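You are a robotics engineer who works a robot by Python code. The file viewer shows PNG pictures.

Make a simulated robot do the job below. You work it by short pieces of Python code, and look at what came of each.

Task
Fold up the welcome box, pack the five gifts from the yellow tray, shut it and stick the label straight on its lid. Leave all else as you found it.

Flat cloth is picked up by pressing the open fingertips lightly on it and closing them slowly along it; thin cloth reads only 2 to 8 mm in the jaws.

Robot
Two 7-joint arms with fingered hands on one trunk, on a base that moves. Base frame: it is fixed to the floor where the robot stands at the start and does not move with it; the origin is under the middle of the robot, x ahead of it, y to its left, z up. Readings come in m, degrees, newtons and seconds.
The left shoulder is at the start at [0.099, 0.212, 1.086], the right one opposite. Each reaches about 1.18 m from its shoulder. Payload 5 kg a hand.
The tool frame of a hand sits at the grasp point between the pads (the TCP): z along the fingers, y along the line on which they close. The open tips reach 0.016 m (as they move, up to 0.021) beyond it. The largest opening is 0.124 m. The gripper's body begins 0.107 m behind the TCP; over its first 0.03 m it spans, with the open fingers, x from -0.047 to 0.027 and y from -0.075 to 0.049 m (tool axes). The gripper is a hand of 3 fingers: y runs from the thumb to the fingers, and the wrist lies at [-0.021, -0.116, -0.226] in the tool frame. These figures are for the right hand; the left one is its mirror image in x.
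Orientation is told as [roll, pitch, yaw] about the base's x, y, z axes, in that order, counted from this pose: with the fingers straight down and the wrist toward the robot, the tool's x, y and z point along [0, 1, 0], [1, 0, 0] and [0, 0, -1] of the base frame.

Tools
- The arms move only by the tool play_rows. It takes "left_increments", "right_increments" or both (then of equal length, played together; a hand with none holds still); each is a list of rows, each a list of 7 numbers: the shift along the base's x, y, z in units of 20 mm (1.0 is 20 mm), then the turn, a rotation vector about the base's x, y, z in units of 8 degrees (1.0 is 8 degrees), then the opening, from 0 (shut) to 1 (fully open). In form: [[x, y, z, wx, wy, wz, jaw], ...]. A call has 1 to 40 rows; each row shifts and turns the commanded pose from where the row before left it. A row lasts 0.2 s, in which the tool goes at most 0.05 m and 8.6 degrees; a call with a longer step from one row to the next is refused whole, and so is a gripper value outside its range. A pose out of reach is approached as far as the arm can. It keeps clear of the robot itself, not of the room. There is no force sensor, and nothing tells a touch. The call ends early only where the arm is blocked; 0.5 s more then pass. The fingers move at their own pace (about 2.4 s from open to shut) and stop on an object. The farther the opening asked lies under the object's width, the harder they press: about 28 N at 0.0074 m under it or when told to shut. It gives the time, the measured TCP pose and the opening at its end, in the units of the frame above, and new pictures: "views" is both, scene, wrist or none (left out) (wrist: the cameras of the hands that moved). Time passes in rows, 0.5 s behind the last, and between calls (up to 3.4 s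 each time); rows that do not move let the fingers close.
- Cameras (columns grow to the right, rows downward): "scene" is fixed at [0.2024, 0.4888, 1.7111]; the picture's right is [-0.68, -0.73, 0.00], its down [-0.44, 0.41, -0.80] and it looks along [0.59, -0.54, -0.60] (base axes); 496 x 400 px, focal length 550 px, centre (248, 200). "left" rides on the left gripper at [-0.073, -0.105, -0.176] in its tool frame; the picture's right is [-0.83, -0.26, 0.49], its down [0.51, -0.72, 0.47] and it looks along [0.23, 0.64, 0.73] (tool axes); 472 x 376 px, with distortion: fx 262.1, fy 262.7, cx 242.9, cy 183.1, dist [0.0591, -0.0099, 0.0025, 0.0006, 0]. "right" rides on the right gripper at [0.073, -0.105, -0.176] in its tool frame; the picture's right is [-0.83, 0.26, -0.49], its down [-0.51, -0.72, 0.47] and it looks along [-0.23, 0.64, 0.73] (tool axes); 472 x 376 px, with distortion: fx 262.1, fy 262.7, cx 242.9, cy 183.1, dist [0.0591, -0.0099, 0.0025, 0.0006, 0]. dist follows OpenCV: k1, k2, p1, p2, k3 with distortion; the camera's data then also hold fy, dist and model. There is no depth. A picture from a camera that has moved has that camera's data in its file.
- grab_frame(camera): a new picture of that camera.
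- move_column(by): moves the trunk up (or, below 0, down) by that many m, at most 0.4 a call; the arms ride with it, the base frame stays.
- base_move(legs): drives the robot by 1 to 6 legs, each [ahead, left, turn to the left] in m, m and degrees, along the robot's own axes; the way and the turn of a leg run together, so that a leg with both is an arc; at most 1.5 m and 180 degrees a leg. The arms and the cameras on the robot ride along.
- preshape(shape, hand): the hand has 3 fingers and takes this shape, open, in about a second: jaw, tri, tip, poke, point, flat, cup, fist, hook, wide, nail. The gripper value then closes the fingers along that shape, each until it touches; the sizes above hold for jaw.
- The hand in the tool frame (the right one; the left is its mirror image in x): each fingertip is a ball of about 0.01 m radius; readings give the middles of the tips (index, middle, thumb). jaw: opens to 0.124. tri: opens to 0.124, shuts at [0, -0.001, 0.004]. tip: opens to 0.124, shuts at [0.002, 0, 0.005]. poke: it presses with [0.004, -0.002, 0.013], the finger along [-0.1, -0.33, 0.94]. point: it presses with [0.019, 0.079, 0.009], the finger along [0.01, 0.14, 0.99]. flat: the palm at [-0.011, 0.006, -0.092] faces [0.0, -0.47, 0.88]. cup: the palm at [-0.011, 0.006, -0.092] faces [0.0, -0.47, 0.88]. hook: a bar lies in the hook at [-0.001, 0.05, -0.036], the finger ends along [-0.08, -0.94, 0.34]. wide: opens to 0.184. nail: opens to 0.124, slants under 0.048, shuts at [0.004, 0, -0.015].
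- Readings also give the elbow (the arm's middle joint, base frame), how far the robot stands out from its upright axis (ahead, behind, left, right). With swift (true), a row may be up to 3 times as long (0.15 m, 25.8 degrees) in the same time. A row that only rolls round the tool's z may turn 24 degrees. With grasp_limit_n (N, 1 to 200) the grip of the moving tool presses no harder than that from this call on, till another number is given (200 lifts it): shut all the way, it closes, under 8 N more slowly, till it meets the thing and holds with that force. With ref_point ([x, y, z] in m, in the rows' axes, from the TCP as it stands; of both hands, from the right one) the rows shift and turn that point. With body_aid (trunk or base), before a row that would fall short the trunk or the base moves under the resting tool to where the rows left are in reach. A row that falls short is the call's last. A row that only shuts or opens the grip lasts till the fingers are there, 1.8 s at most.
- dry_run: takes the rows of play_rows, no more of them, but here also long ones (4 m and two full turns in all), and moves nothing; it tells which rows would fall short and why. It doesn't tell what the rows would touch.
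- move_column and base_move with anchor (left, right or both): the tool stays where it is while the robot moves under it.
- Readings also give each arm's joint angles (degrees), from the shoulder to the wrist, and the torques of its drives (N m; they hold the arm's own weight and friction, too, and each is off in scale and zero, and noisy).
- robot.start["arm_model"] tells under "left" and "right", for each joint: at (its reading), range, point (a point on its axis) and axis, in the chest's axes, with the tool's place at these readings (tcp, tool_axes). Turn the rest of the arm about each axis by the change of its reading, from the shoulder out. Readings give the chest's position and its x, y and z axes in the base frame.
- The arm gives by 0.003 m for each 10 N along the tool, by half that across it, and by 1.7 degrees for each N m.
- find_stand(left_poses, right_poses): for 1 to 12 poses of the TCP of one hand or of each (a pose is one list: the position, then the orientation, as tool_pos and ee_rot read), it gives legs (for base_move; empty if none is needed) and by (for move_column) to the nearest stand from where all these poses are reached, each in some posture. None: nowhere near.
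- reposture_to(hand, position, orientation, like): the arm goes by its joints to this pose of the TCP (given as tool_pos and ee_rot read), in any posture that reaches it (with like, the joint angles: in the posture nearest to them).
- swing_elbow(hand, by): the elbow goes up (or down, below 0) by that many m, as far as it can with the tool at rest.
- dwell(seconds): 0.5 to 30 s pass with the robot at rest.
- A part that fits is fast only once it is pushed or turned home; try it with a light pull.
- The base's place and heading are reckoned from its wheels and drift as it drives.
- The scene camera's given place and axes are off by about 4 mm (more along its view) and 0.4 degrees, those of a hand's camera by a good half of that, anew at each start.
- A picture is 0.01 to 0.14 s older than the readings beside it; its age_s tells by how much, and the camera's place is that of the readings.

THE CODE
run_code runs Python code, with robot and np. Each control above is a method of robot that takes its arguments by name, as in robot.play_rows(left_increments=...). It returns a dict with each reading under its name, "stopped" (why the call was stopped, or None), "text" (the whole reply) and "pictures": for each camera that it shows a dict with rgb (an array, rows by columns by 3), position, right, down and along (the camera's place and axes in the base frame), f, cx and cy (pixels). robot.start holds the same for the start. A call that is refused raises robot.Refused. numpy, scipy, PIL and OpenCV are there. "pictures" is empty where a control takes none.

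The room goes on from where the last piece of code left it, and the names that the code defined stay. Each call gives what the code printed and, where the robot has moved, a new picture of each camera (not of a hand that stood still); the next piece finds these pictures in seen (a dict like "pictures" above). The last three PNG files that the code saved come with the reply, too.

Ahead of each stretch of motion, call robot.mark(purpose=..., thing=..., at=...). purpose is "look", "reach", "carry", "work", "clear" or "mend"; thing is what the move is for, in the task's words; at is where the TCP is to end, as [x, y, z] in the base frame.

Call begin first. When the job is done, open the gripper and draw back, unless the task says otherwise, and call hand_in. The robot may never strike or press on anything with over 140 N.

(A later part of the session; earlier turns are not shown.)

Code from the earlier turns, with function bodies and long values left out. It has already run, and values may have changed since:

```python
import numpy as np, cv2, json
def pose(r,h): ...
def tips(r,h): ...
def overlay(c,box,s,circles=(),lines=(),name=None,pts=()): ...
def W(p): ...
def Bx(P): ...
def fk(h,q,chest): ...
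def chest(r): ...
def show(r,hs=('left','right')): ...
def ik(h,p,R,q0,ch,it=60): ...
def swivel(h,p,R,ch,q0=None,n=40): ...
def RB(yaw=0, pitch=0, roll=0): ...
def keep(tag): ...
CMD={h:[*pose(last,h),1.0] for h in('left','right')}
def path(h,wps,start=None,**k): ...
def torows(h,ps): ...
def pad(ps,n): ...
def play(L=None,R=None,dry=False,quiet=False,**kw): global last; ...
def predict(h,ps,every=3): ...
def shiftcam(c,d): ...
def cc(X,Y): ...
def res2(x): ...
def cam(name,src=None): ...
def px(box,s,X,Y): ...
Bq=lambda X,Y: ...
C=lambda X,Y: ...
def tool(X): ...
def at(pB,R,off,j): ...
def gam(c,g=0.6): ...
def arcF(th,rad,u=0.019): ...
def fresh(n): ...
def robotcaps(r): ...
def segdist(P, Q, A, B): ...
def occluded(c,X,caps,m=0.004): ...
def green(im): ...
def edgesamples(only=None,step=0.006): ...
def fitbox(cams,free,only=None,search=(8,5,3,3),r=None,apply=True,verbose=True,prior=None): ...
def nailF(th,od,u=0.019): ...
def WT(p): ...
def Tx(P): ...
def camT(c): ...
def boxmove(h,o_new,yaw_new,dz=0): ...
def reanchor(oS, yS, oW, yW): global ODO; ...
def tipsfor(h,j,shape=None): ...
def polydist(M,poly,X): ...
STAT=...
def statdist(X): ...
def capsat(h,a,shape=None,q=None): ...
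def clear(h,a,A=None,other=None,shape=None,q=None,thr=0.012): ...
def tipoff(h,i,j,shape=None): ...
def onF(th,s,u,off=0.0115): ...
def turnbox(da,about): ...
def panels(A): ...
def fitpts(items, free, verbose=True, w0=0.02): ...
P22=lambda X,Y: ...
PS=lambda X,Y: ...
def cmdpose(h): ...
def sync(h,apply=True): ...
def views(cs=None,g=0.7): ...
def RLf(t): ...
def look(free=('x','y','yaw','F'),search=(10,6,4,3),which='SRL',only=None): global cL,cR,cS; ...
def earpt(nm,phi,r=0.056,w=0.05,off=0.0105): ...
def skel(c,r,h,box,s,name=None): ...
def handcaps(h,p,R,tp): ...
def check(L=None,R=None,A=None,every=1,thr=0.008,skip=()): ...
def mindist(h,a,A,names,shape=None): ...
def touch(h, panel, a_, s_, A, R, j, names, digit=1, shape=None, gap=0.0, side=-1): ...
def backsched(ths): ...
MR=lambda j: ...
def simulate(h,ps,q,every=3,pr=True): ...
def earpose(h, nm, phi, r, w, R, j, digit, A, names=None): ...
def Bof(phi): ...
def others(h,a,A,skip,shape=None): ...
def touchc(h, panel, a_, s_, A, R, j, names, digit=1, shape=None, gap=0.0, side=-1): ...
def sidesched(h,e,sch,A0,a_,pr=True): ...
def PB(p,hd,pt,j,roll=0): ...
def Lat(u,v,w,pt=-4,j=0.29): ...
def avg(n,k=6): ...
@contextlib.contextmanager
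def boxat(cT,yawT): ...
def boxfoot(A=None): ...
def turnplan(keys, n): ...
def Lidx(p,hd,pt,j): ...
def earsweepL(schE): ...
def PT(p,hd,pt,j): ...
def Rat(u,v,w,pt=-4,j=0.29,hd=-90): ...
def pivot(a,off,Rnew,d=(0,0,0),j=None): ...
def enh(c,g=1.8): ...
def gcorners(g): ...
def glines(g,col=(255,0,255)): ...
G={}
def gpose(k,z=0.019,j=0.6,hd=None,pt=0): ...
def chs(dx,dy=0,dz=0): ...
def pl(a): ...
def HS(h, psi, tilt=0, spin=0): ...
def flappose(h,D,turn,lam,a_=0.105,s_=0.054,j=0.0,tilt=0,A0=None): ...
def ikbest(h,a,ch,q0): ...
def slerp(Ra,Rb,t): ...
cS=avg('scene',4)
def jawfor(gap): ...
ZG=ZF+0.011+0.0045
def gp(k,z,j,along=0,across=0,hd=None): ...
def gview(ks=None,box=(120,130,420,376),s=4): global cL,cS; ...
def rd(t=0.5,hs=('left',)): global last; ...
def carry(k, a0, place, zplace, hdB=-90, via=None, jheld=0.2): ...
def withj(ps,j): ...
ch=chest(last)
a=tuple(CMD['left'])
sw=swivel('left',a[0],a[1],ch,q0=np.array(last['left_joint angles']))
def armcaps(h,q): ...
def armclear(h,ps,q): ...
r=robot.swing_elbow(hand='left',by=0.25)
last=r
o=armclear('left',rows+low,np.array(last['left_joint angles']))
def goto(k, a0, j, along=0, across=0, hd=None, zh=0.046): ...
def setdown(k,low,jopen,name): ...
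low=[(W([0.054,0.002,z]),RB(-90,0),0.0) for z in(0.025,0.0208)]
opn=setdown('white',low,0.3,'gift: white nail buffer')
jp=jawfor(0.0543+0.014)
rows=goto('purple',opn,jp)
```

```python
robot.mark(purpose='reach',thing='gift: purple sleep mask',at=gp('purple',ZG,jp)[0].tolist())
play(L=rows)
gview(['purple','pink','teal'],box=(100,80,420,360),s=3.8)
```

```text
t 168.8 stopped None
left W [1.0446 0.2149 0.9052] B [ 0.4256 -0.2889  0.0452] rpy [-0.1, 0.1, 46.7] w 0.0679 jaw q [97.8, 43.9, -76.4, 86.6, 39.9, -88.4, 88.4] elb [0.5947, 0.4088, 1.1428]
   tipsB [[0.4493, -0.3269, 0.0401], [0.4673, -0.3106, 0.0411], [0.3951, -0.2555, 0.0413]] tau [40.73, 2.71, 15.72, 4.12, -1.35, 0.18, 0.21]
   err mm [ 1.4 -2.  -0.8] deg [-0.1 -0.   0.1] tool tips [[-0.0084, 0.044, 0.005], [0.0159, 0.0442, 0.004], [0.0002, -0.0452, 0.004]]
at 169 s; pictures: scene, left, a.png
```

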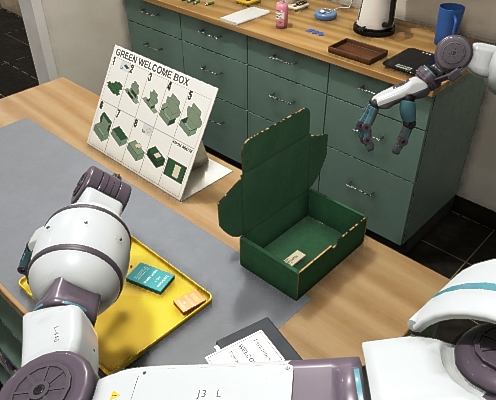

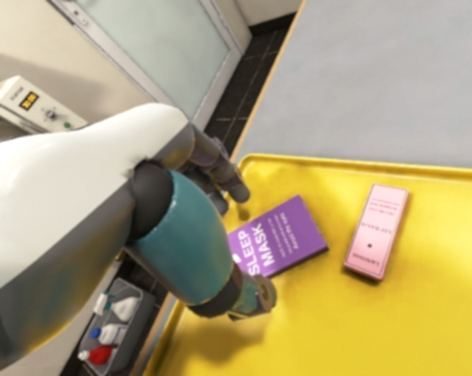

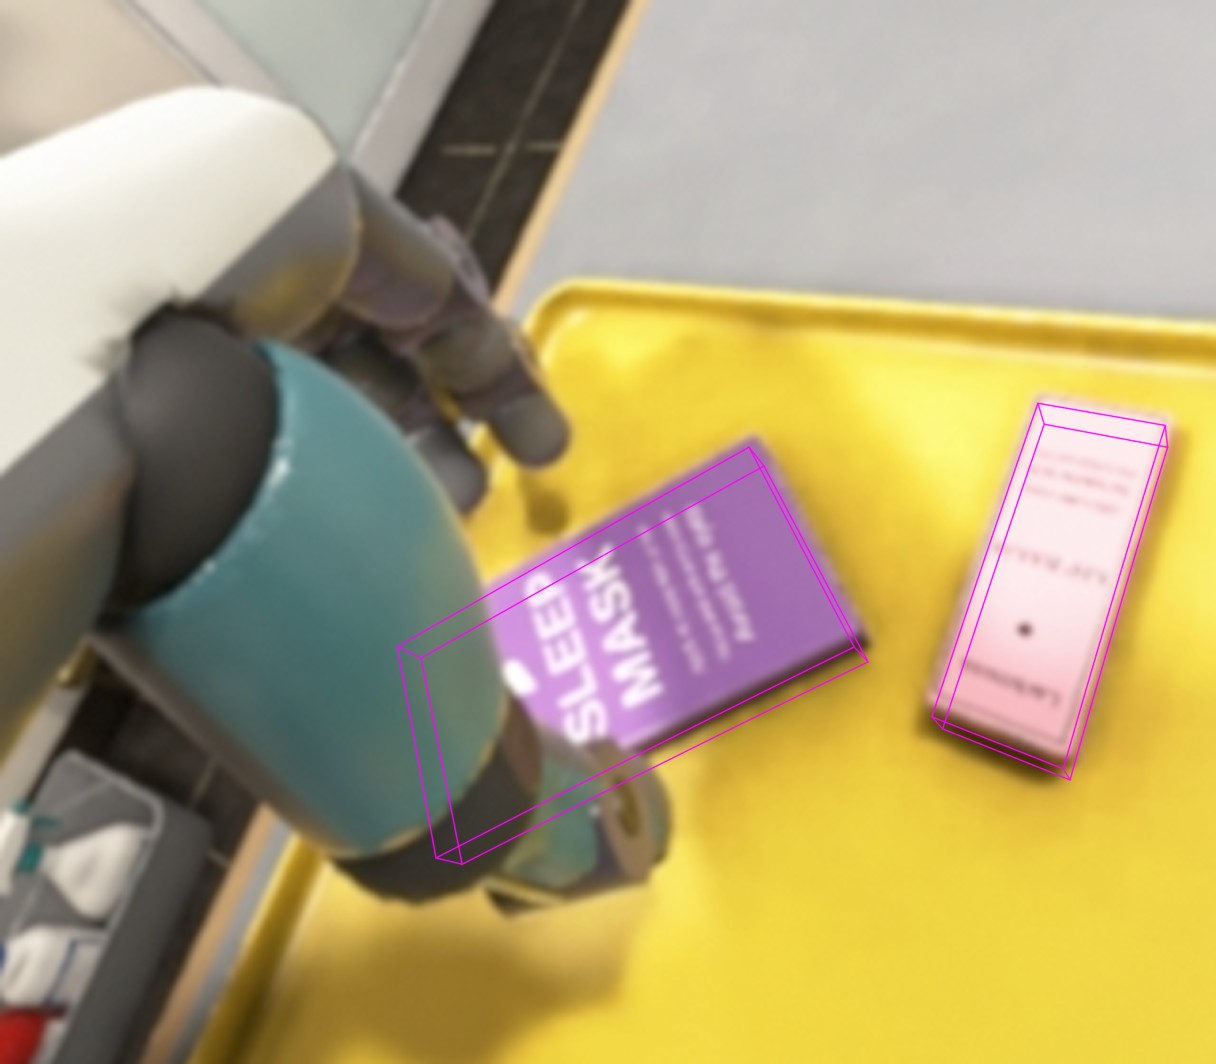

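```python
def pick(k,j,name,along=0,across=0,hd=None,z=ZG,lim=12,nclose=4):
    a=gp(k,z,j,along,across,hd)
    robot.mark(purpose='reach',thing=name,at=a[0].tolist())
    d=path('left',[a],n=3)
    r=play(L=d+[a]+[(a[0],a[1],0.0)]*nclose,grasp_limit_n=lim,quiet=True)
    tp=np.array(r['left_fingertips']);print('grip w',r['left_width'],'sep',round(tp[:2,1].mean()-tp[2,1],4),tp.tolist(),'T',Tx(tips(r,'left')).round(4).tolist(),'err',((pose(r,'left')[0]-CMD['left'][0])*1000).round(1))
    return tuple(CMD['left']),tp[:2,1].mean()-tp[2,1]
a0,sep=pick('purple',jp,'gift: purple sleep mask',across=0.002)
gview(['purple'],box=(100,80,420,360),s=3.8)
```

```text
grip w 0.0516 sep 0.0739 [[-0.007, 0.0338, 0.0048], [0.016, 0.034, 0.0045], [0.0005, -0.04, 0.0032]] T [[0.3232, 0.3862, 0.0159], [0.3079, 0.4033, 0.016], [0.2637, 0.3419, 0.0172]] err [ 1.6 -0.   2. ]
at 171 s; pictures: scene, left, a.png
```

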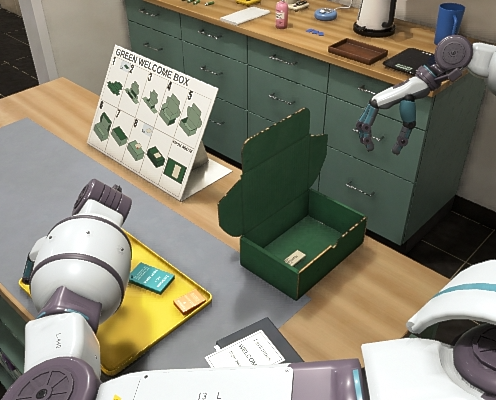

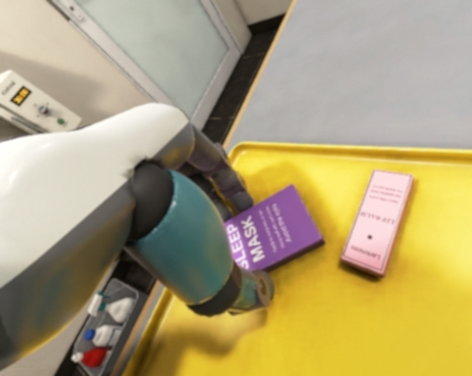

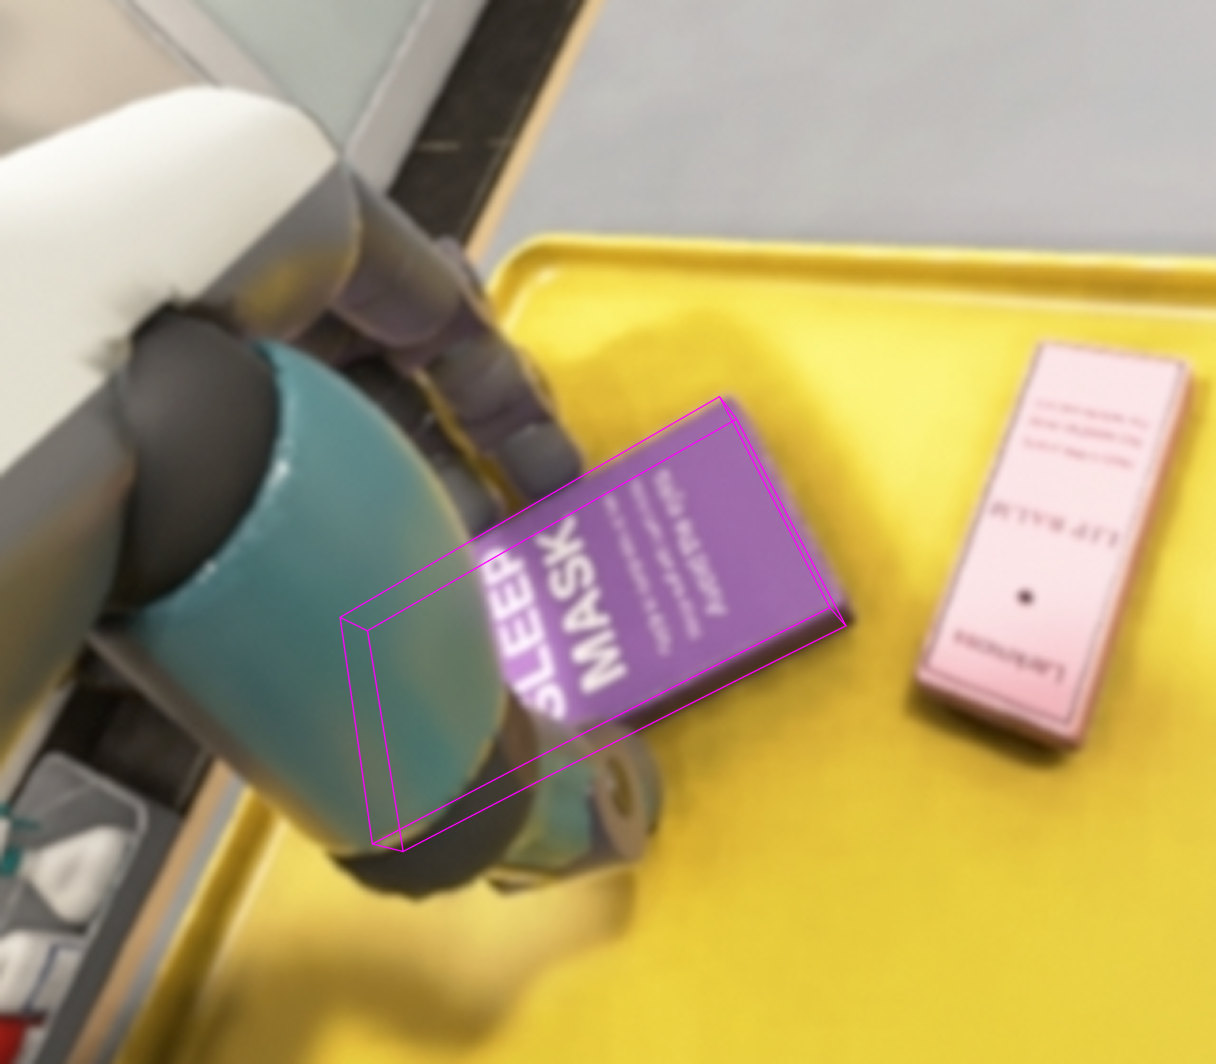

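```python
def liftcarry(k,a0,place,zplace,name,jheld,hdB=-90,via=None,sep0=None):
    STAT.pop('g_'+k,None)
    lift,rows,low=carry(k,a0,place,zplace,hdB,via)
    w_=check(L=withj(rows+low,jheld),thr=0.008)
    ac=min(x[0] for x in armclear('left',rows,np.array(last['left_joint angles'])));print('arm',round(ac,3))
    robot.mark(purpose='carry',thing=name,at=low[-1][0].tolist())
    r=play(L=lift,quiet=True);tp=np.array(r['left_fingertips']);sep=tp[:2,1].mean()-tp[2,1];print('lifted sep',round(sep,4),tp.tolist())
    if sep>sep0-0.007 and ac>0.04 and w_>1:
        r=play(L=rows);return low
    print('NOT CARRIED')
low=liftcarry('purple',a0,(-0.048,0.005),0.0222,'gift: purple sleep mask',0.47,sep0=sep)
look(free=None)
```

```text
23  L {F: (thb0, 8)}
24  L {table: (idx2, 8), base: (idx2, 6), F: (thb0, 8)}
rows 25 worst 6 ('left', [96.0, 13.0, -89.0, 111.0, 34.0, -100.0, 97.0], [0.69, 0.18, 1.09])
arm 0.093
lifted sep 0.0705 [[-0.0081, 0.033, 0.0048], [0.0162, 0.0327, 0.005], [0.0001, -0.0376, 0.0028]]
t 177.2 stopped None
left W [ 0.785  -0.275   0.8923] B [-0.0447  0.0047  0.0323] rpy [-0.2, -0.1, 4.3] w 0.0485 jaw q [96.8, 13.4, -88.0, 111.7, 34.4, -100.4, 96.7] elb [0.6897, 0.1813, 1.095]
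   tipsB [[-0.0537, -0.0277, 0.0272], [-0.0284, -0.0279, 0.0273], [-0.0448, 0.0423, 0.0294]] tau [37.35, -6.35, 15.47, 5.28, -1.48, -0.14, 0.25]
   err mm [ 0.1  3.3 -1.9] deg [-0.2 -0.1  0.2] tool tips [[-0.0091, 0.0323, 0.0052], [0.0162, 0.0327, 0.005], [0.0001, -0.0376, 0.0028]]
T [ 0.0017 -0.0597  0.    ] 94.1 L [[-0.054, -0.028, 0.027], [-0.028, -0.028, 0.027], [-0.045, 0.042, 0.029]] R [[-0.256, -0.011, 0.164], [-0.276, -0.022, 0.155], [-0.293, 0.037, 0.16]]
at 177 s; pictures: scene, left, a.png, b.png, c.png
```

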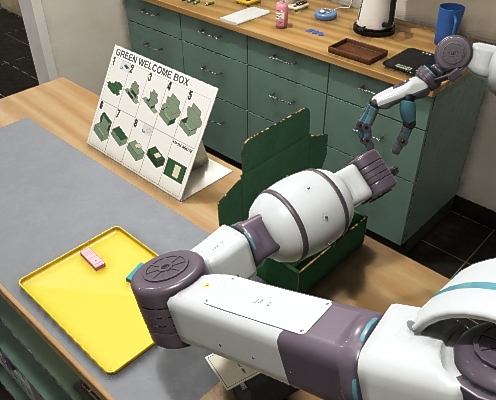

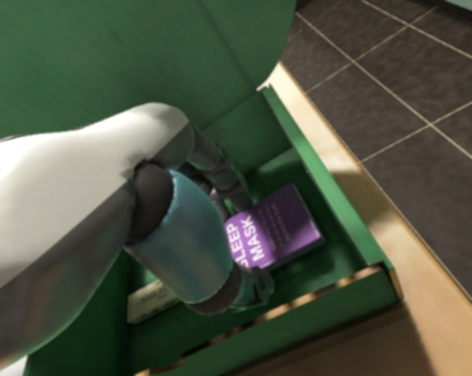

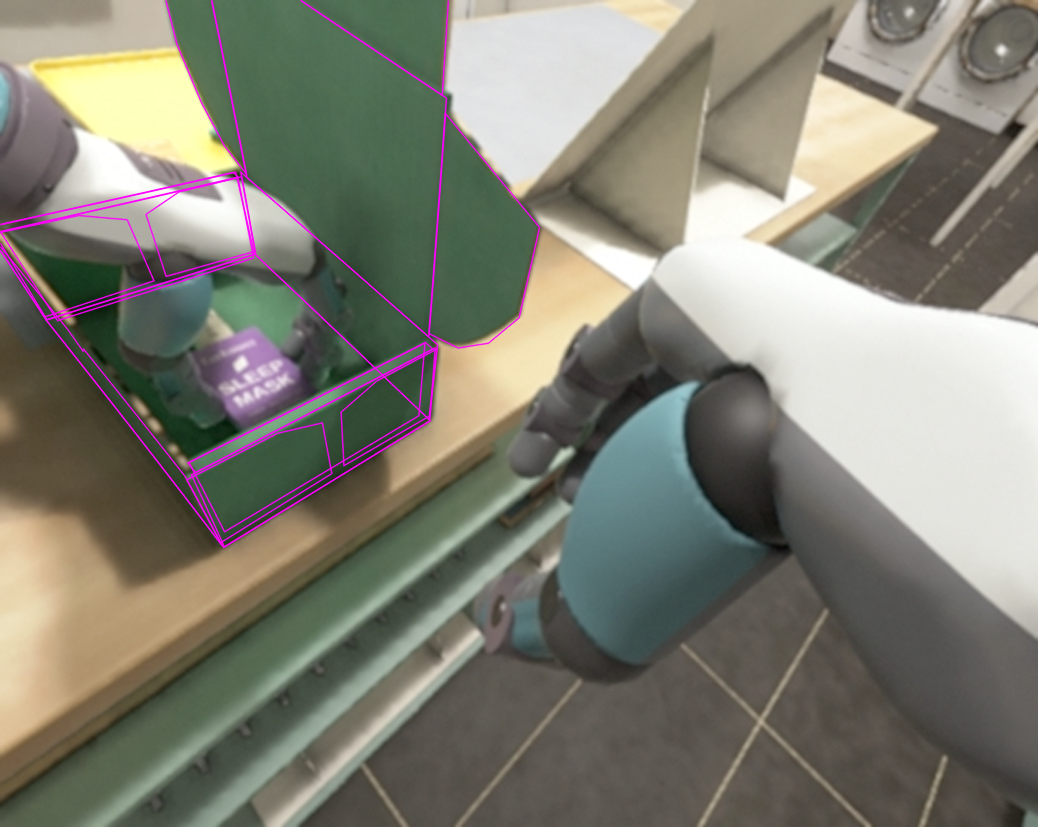

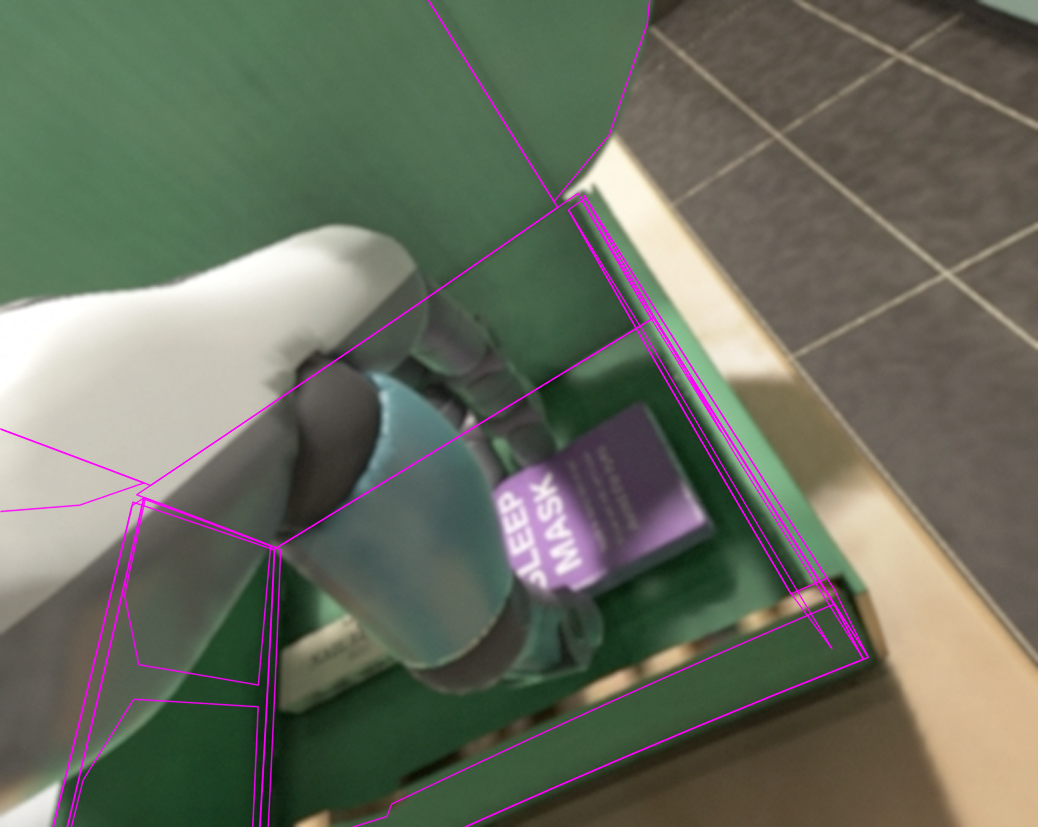

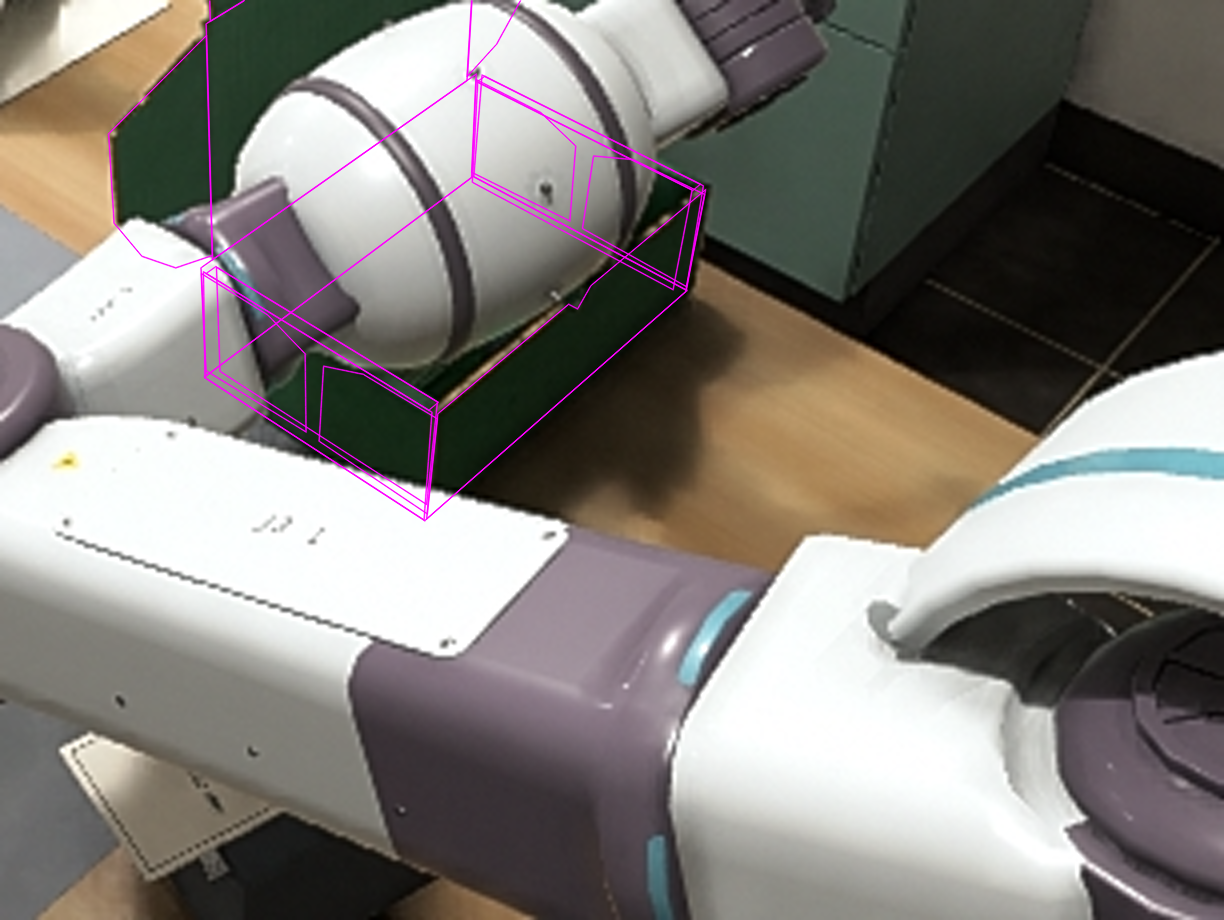

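```python
low=[(W([-0.051,0.004,z]),RB(-90,0),0.0) for z in(0.027,0.0222)]
opn=setdown('purple',low,0.53,'gift: purple sleep mask')
print(G['teal'])
jt=jawfor(0.0545+0.010)
print('teal grasp');check(L=[gp('teal',ZG,jt,along=0.008,across=-0.003)],thr=0.012)
rows=goto('teal',opn,jt,along=0.008,across=-0.003)
w_=check(L=rows,thr=0.01);ac=min(x[0] for x in armclear('left',rows,np.array(last['left_joint angles'])));print(ac)
if w_>2 and ac>0.04 and last['left_width']>0.056:
    robot.mark(purpose='reach',thing='gift: teal foot soak',at=gp('teal',ZG,jt)[0].tolist())
    play(L=rows)
    gview(['teal','orange','pink'],box=(150,60,472,340),s=3.8)
```

```text
set: err [ 0.7  1.9 -0.3] [[-0.058, -0.0292, 0.0168], [-0.0327, -0.0294, 0.0169], [-0.0493, 0.0408, 0.019]]
open 0.0644 [[-0.009, 0.0424, 0.0045], [0.016, 0.0424, 0.0049], [0.0005, -0.0439, 0.0036]] 179.4
[1.89178732e-01 2.29295040e-01 1.56976577e+01 8.81456609e-02
 5.45463421e-02 1.06430134e-02]
teal grasp
0  L {table: (idx2, 4), tray: (idx2, 1), g_teal: (idx2, 1), rimR: (idx2, 3)}
rows 1 worst 1 ('left', [104.0, 49.0, -90.0, 87.0, 106.0, -51.0, -41.0], [0.58, 0.44, 1.18])
0  L {F: (thb1, 8), B: (mid0, 8), L: (mid0, 7)}
1  L {L: (mid0, 8)}
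4  L {L: (mid0, 9)}
5  L {L: (mid0, 10)}
rows 18 worst 7 ('left', [99.0, 49.0, -78.0, 88.0, 101.0, -57.0, -38.0], [0.57, 0.44, 1.15])
0.0961180548496054
t 183.6 stopped None
left W [0.9581 0.0776 0.9071] B [ 0.2948 -0.1929  0.0471] rpy [0.0, 0.0, -70.0] w 0.0646 jaw q [97.5, 48.5, -76.5, 88.1, 99.5, -58.1, -38.0] elb [0.571, 0.4393, 1.1477]
   tipsB [[0.2515, -0.1959, 0.0426], [0.2584, -0.2199, 0.0422], [0.3355, -0.1808, 0.0436]] tau [38.84, 1.81, 16.91, 3.49, 0.89, 0.76, 0.19]
   err mm [-0.7  0.2  1.1] deg [0.  0.  0.1] tool tips [[-0.009, 0.0424, 0.0045], [0.016, 0.0424, 0.0049], [-0.0004, -0.0425, 0.0035]]
at 184 s; pictures: scene, left, a.png
```

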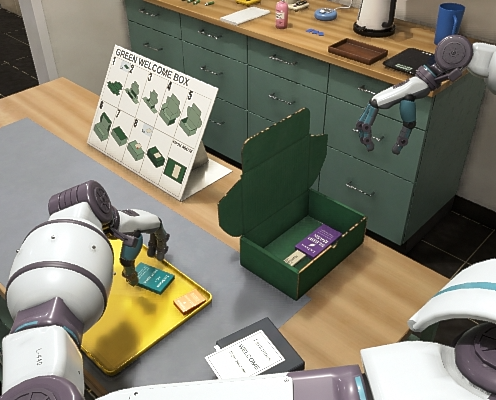

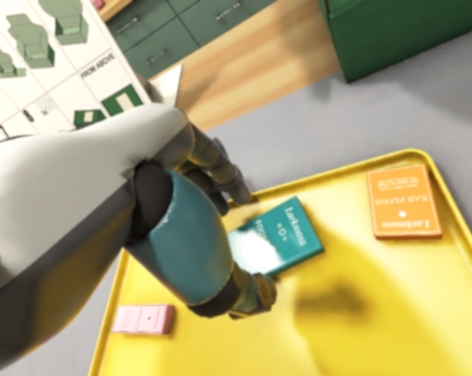

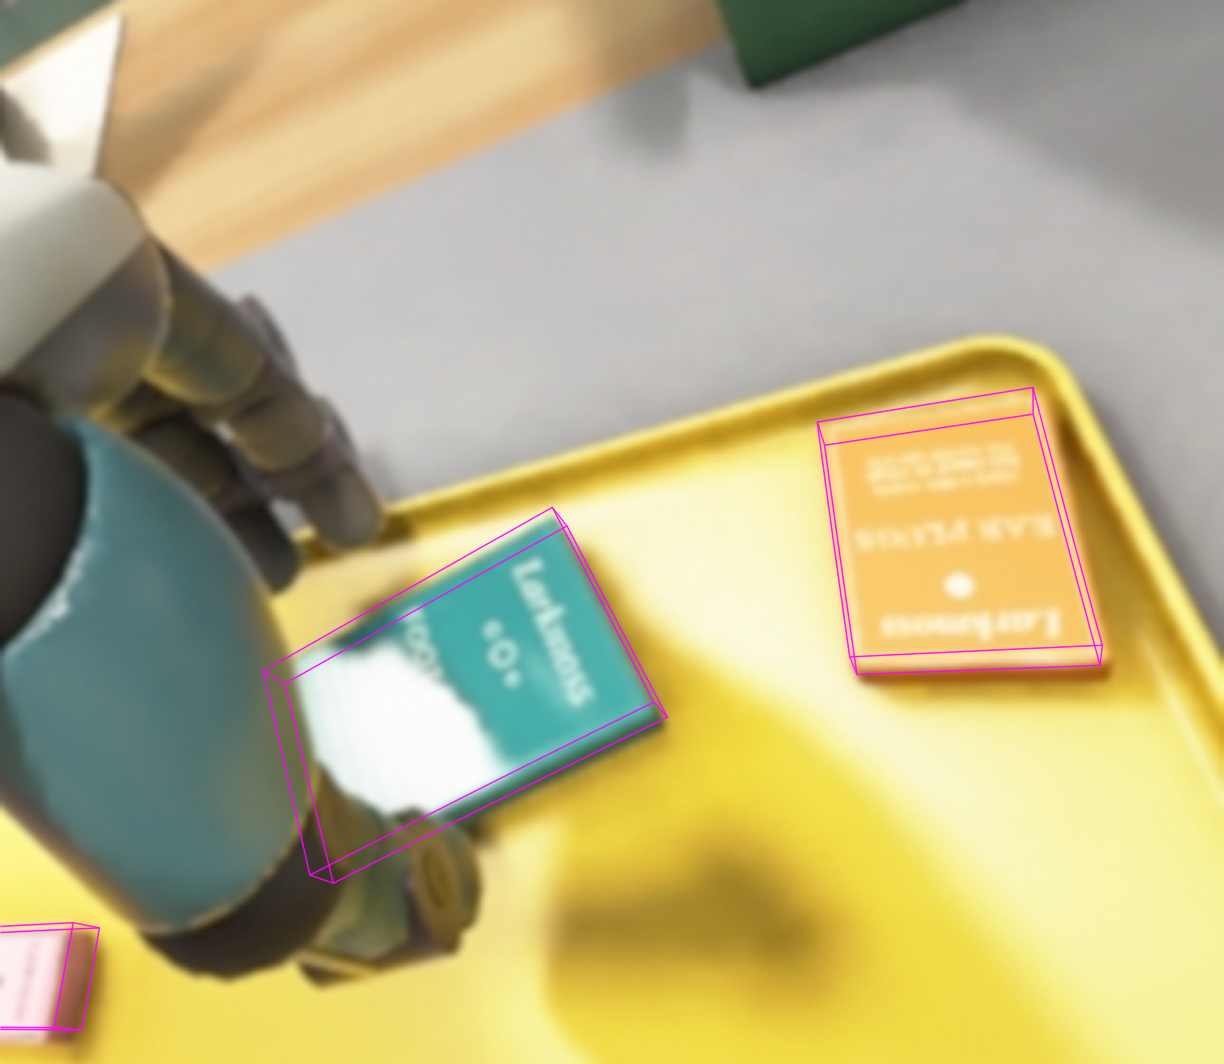

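```python
a0,sep=pick('teal',jt,'gift: teal foot soak',along=0.008,across=-0.004)
if 0.066<sep<0.079:
    low=liftcarry('teal',a0,(-0.044,0.004),0.0345,'gift: teal foot soak',0.47,sep0=sep)
look(free=None)
```

```text
grip w 0.0505 sep 0.0698 [[-0.0095, 0.0324, 0.0056], [0.0165, 0.0339, 0.0054], [-0.0004, -0.0366, 0.0029]] T [[0.1946, 0.2001, 0.0137], [0.22, 0.2058, 0.0139], [0.1846, 0.269, 0.0164]] err [-0.8 -1.5  0.8]
rows 21 worst 99 ('left', [99.0, 13.0, -89.0, 112.0, 36.0, -100.0, 98.0], [0.69, 0.18, 1.11])
arm 0.111
lifted sep 0.0701 [[-0.0095, 0.0324, 0.0056], [0.0165, 0.0339, 0.0054], [0.0001, -0.037, 0.0032]]
t 191.2 stopped None
left W [ 0.7865 -0.2729  0.9048] B [-0.0427  0.003   0.0448] rpy [-0.2, 0.1, 4.2] w 0.0484 jaw q [99.4, 13.7, -88.7, 112.2, 37.0, -100.1, 97.6] elb [0.695, 0.1825, 1.1147]
   tipsB [[-0.0522, -0.0294, 0.0392], [-0.0261, -0.0308, 0.0393], [-0.0427, 0.0401, 0.0417]] tau [37.24, -6.26, 15.81, 4.97, -1.42, -0.04, 0.17]
   err mm [ 0.9  1.3 -1.7] deg [-0.2  0.1  0.1] tool tips [[-0.0095, 0.0324, 0.0056], [0.0165, 0.0339, 0.0054], [0.0001, -0.037, 0.0032]]
T [ 0.0017 -0.0597  0.    ] 94.1 L [[-0.052, -0.029, 0.039], [-0.026, -0.031, 0.039], [-0.043, 0.04, 0.042]] R [[-0.256, -0.011, 0.165], [-0.276, -0.023, 0.156], [-0.292, 0.037, 0.161]]
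at 191 s; pictures: scene, left, a.png, b.png, c.png
```

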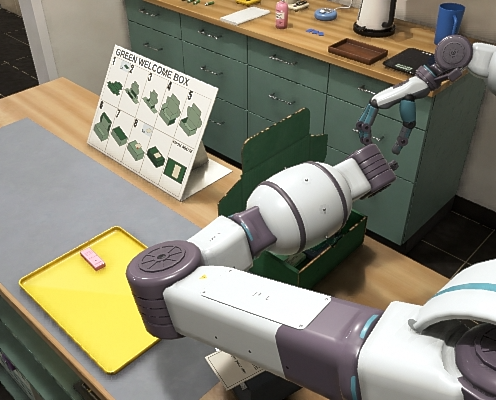

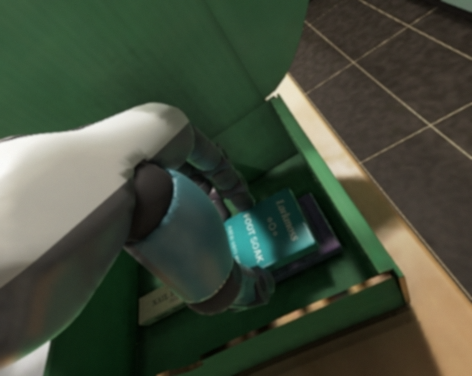

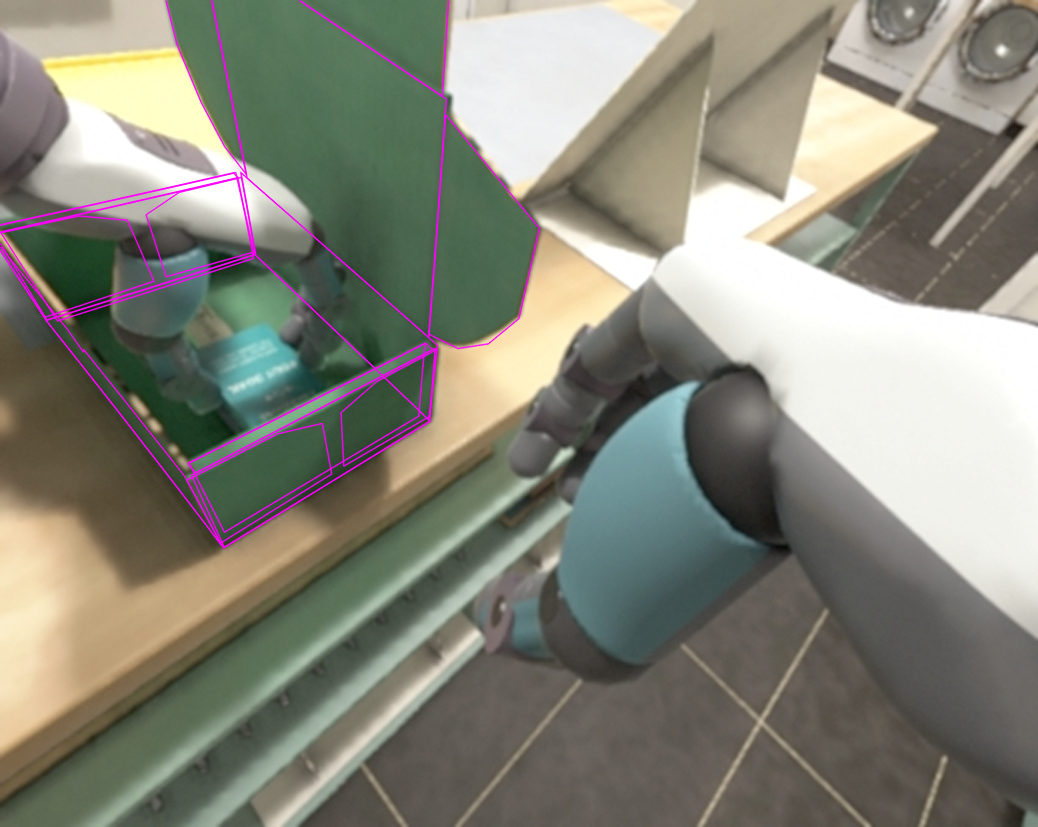

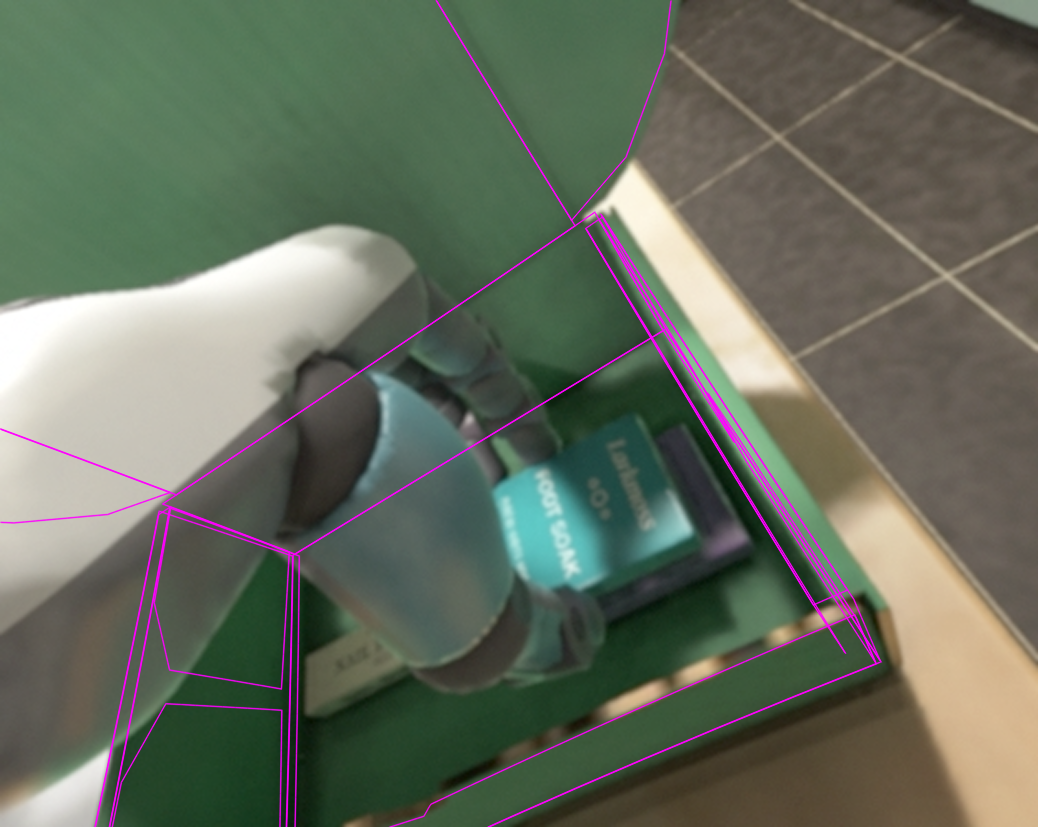

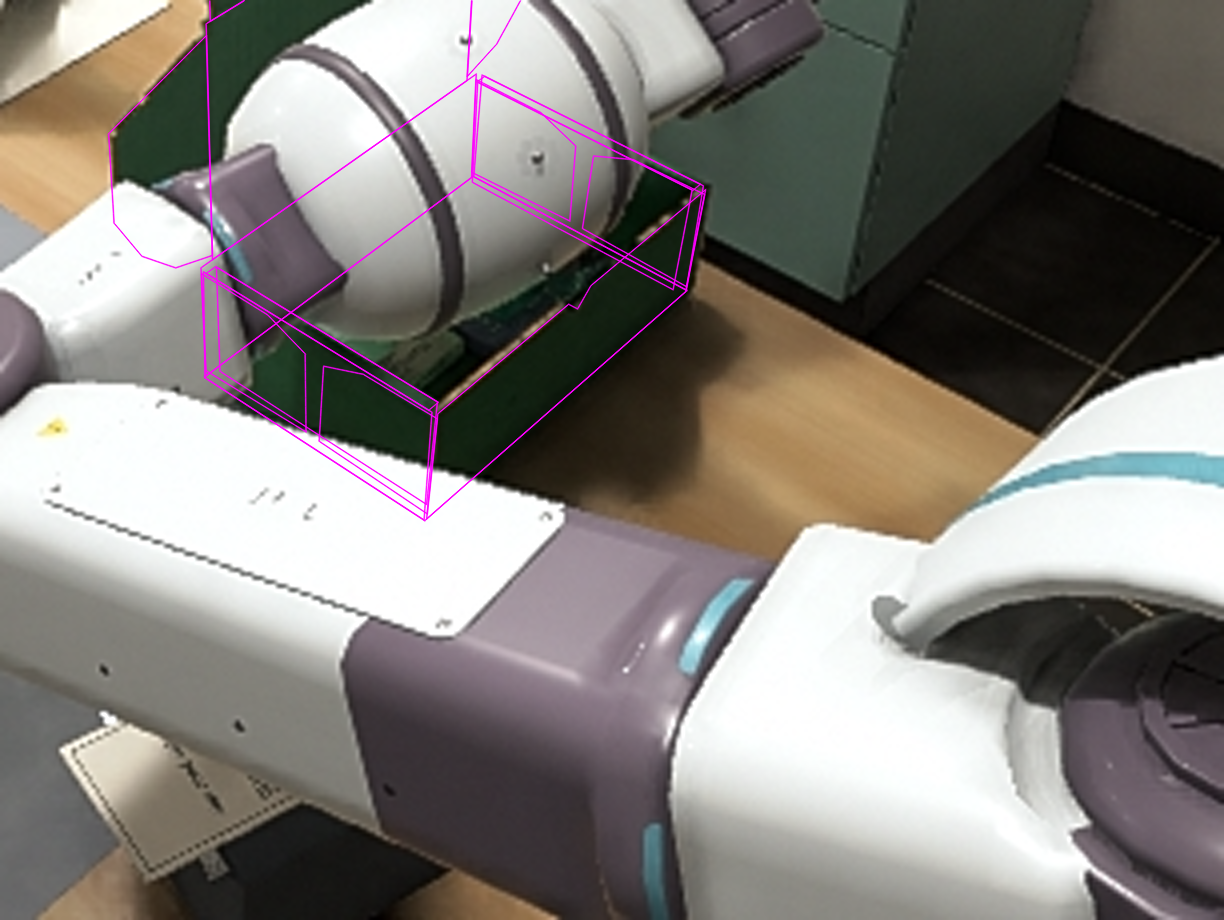

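```python
opn=setdown('teal',low,0.53,'gift: teal foot soak')
rows=goto('pink',opn,jawfor(0.039),0,0)
w_=check(L=rows,thr=0.008)
print(min(x[0] for x in armclear('left',rows,np.array(last['left_joint angles']))),jawfor(0.039))
```

```text
set: err [-0.4 -0.8 -1. ] [[-0.0542, -0.0279, 0.0279], [-0.0282, -0.0294, 0.028], [-0.0447, 0.0415, 0.0303]]
open 0.0644 [[-0.0097, 0.0414, 0.0053], [0.0161, 0.043, 0.0053], [-0.0003, -0.0439, 0.0041]] 193.5
0  L {L: (mid0, 7)}
1  L {L: (mid0, 8)}
rows 22 worst 7 ('left', [104.0, 28.0, -76.0, 40.0, 114.0, -81.0, -83.0], [0.67, 0.3, 1.16])
0.11309526214037383 0.3157894736842105
at 194 s; pictures: scene, left
```

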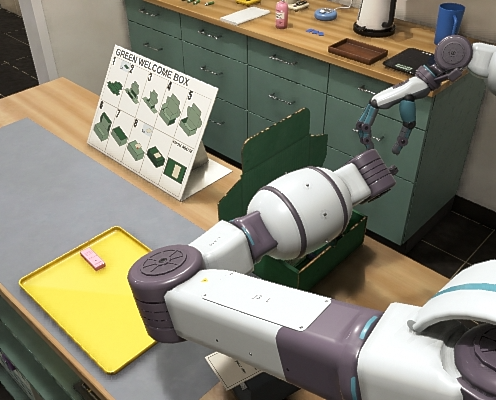

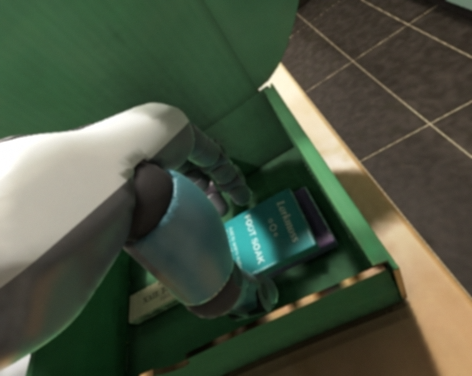

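```python
robot.mark(purpose='reach',thing='gift: pink',at=rows[-1][0].tolist())
r=play(L=rows)
gview(['pink'])
```

```text
t 198.5 stopped None
left W [1.0904 0.1297 0.9063] B [ 0.3374 -0.3285  0.0463] rpy [-0.1, -0.3, -90.3] w 0.0397 jaw q [103.8, 27.7, -75.4, 39.6, 113.4, -81.1, -83.4] elb [0.6741, 0.2978, 1.1639]
   tipsB [[0.3092, -0.3181, 0.0421], [0.3076, -0.3418, 0.043], [0.3672, -0.3313, 0.043]] tau [49.14, -0.18, 9.5, 4.02, 1.2, -0.06, 0.31]
   err mm [-0.4 -1.2  0.3] deg [-0.3  0.1  0.1] tool tips [[-0.0083, 0.0289, 0.0044], [0.0155, 0.0287, 0.0034], [0.0005, -0.0299, 0.0031]]
at 199 s; pictures: scene, left, a.png
```

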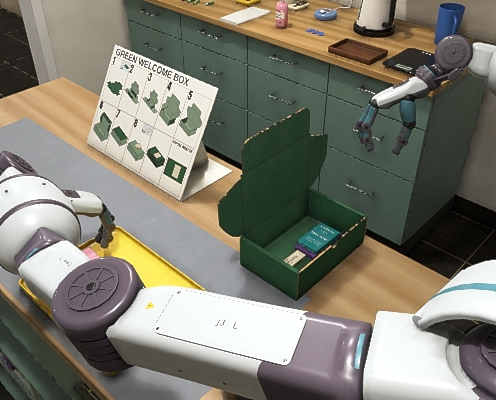

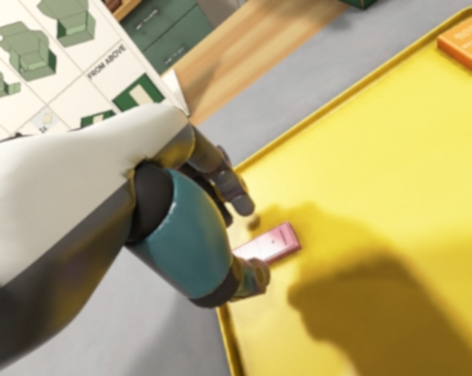

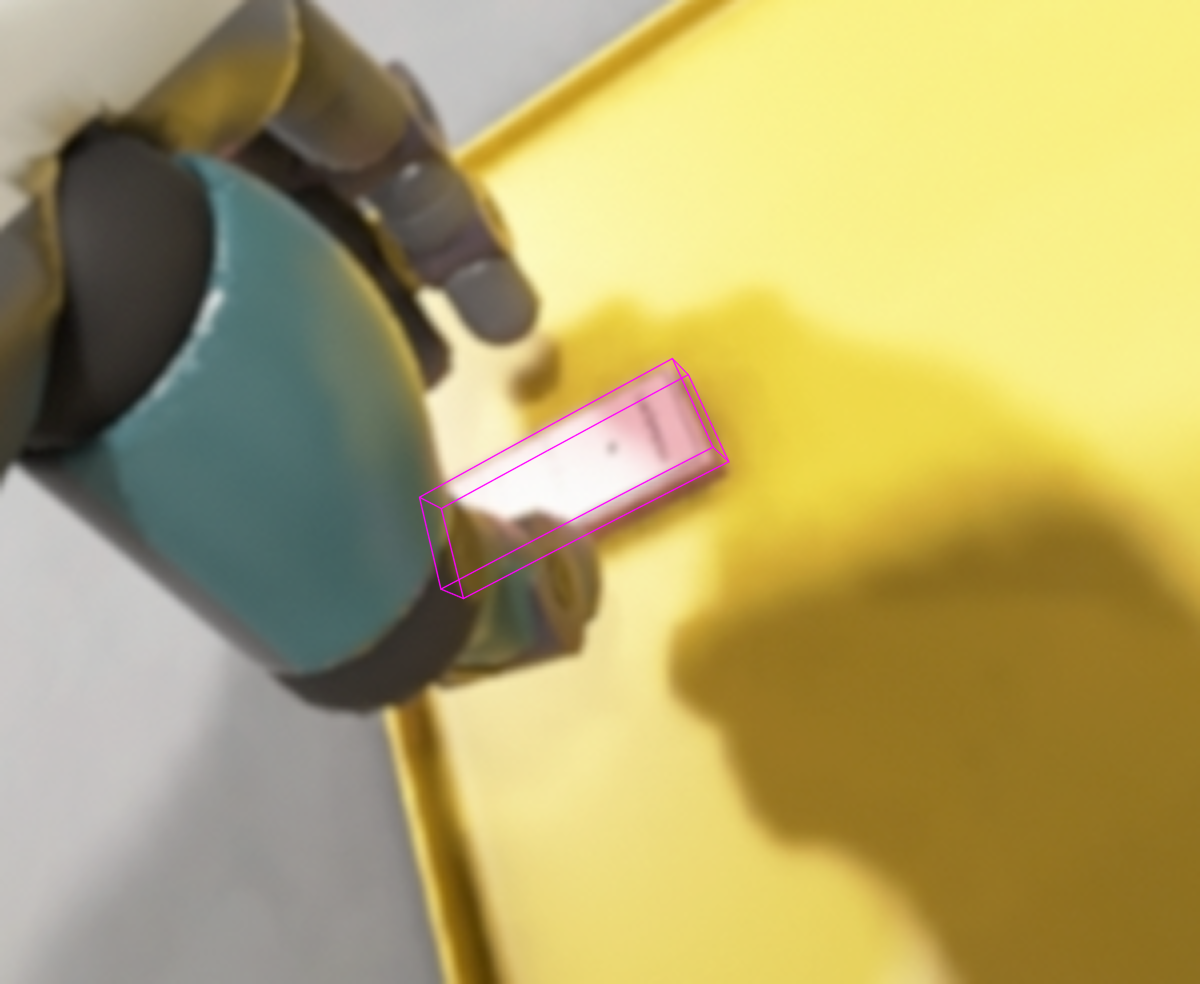

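```python
cR=avg('right',3)
import inspect
def rectB(u,v,l,w,z): 
    c=[W([u+a*l/2,v+b*w/2,z]) for a,b in((1,1),(1,-1),(-1,-1),(-1,1))];return [(c[i],c[(i+1)%4]) for i in range(4)]
ls=rectB(0.054,0.004,0.089,0.025,0.014)+rectB(-0.0505,0.005,0.107,0.054,0.014)+rectB(-0.043,0.005,0.088,0.0545,0.026)
overlay(gam(cS,0.7),(230,190,380,310),7,lines=ls,name='a.png')
overlay(gam(cR,0.7),(0,0,472,376),2,lines=ls,name='b.png')
```

```text
at 199 s; pictures: a.png, b.png
```

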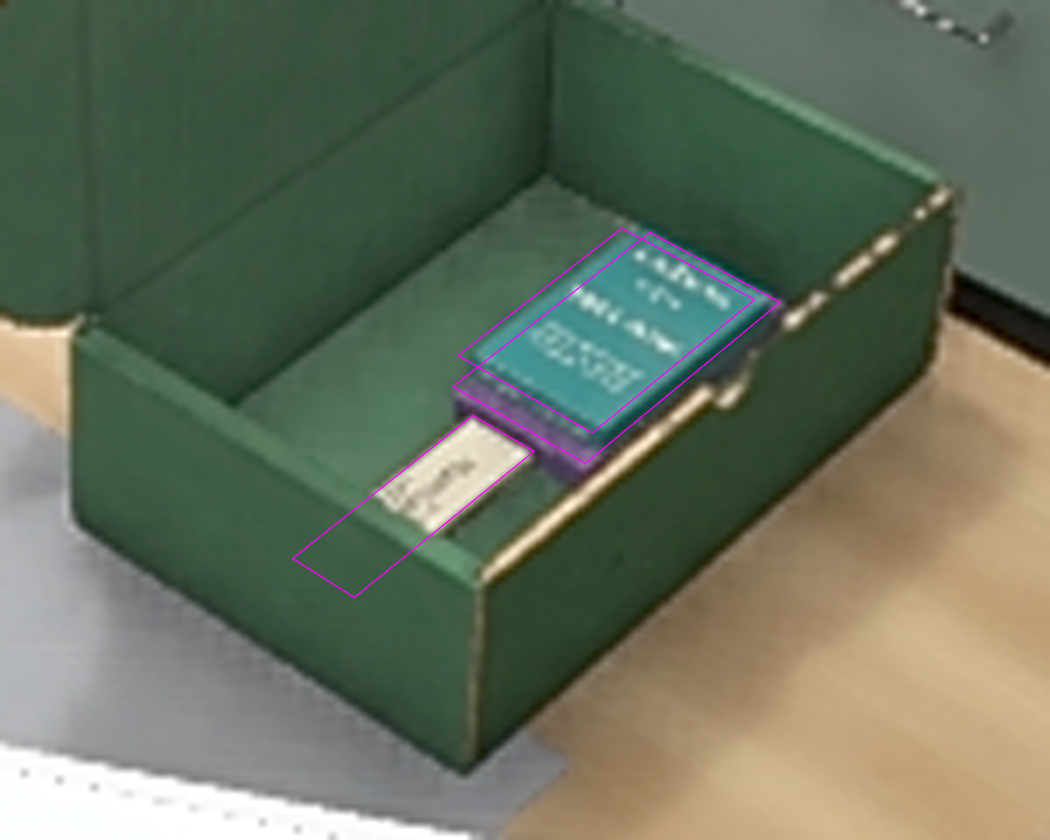

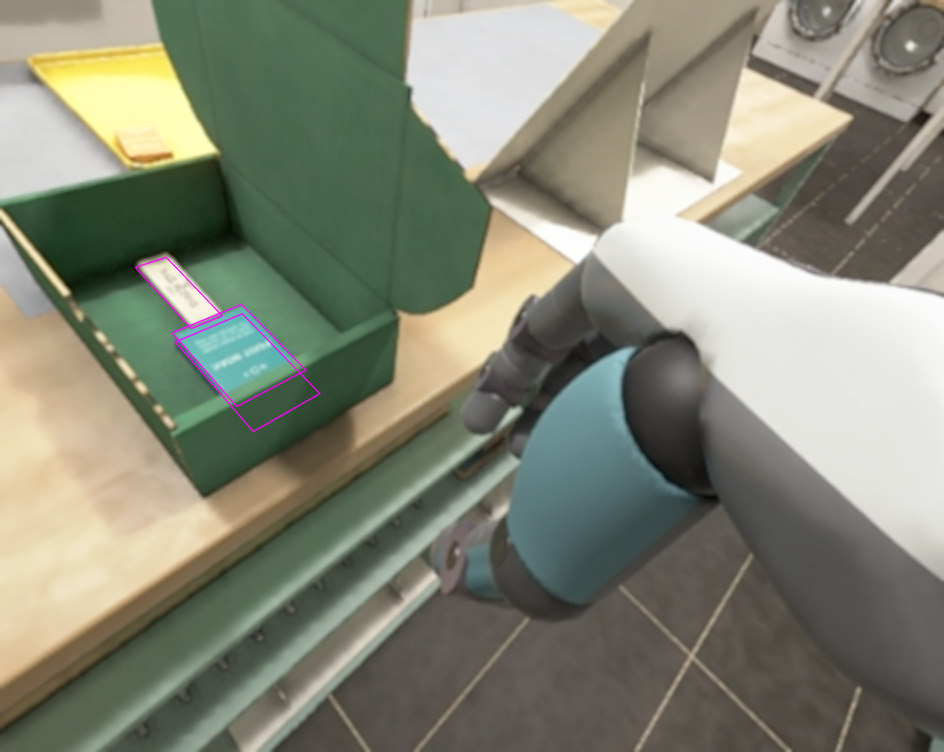

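```python
a0,sep=pick('pink',jawfor(0.039),'gift: pink',nclose=4)
if sep>0.034:
    low=liftcarry('pink',a0,(0.054,0.0035),0.0335,'gift: pink',jawfor(0.023),sep0=sep)
```

```text
grip w 0.0214 sep 0.0414 [[-0.0084, 0.017, 0.0055], [0.0159, 0.0193, 0.0035], [-0.0004, -0.0233, 0.0033]] T [[0.3233, 0.2624, 0.0147], [0.3473, 0.2583, 0.0166], [0.3343, 0.302, 0.0167]] err [1.3 0.8 1.6]
rows 22 worst 99 ('left', [100.0, 26.0, -91.0, 121.0, 37.0, -97.0, 97.0], [0.67, 0.28, 1.12])
arm 0.123
lifted sep 0.0412 [[-0.0084, 0.017, 0.0055], [0.0151, 0.0189, 0.0045], [-0.0004, -0.0233, 0.0033]]
t 206.5 stopped None
left W [ 0.7802 -0.1754  0.9054] B [0.055  0.0024 0.0454] rpy [-0.3, 0.4, 4.1] w 0.0198 jaw q [101.1, 26.1, -90.3, 121.7, 38.3, -96.5, 97.1] elb [0.6706, 0.2811, 1.1329]
   tipsB [[0.0466, -0.0145, 0.0398], [0.0701, -0.0162, 0.0408], [0.0538, 0.025, 0.0425]] tau [36.11, -3.14, 15.68, 4.56, -1.24, -0.02, 0.17]
   err mm [ 1.   1.1 -0.1] deg [-0.3  0.4  0.1] tool tips [[-0.0084, 0.017, 0.0055], [0.0151, 0.0187, 0.0044], [-0.0011, -0.0225, 0.0031]]
at 207 s; pictures: scene, left
```

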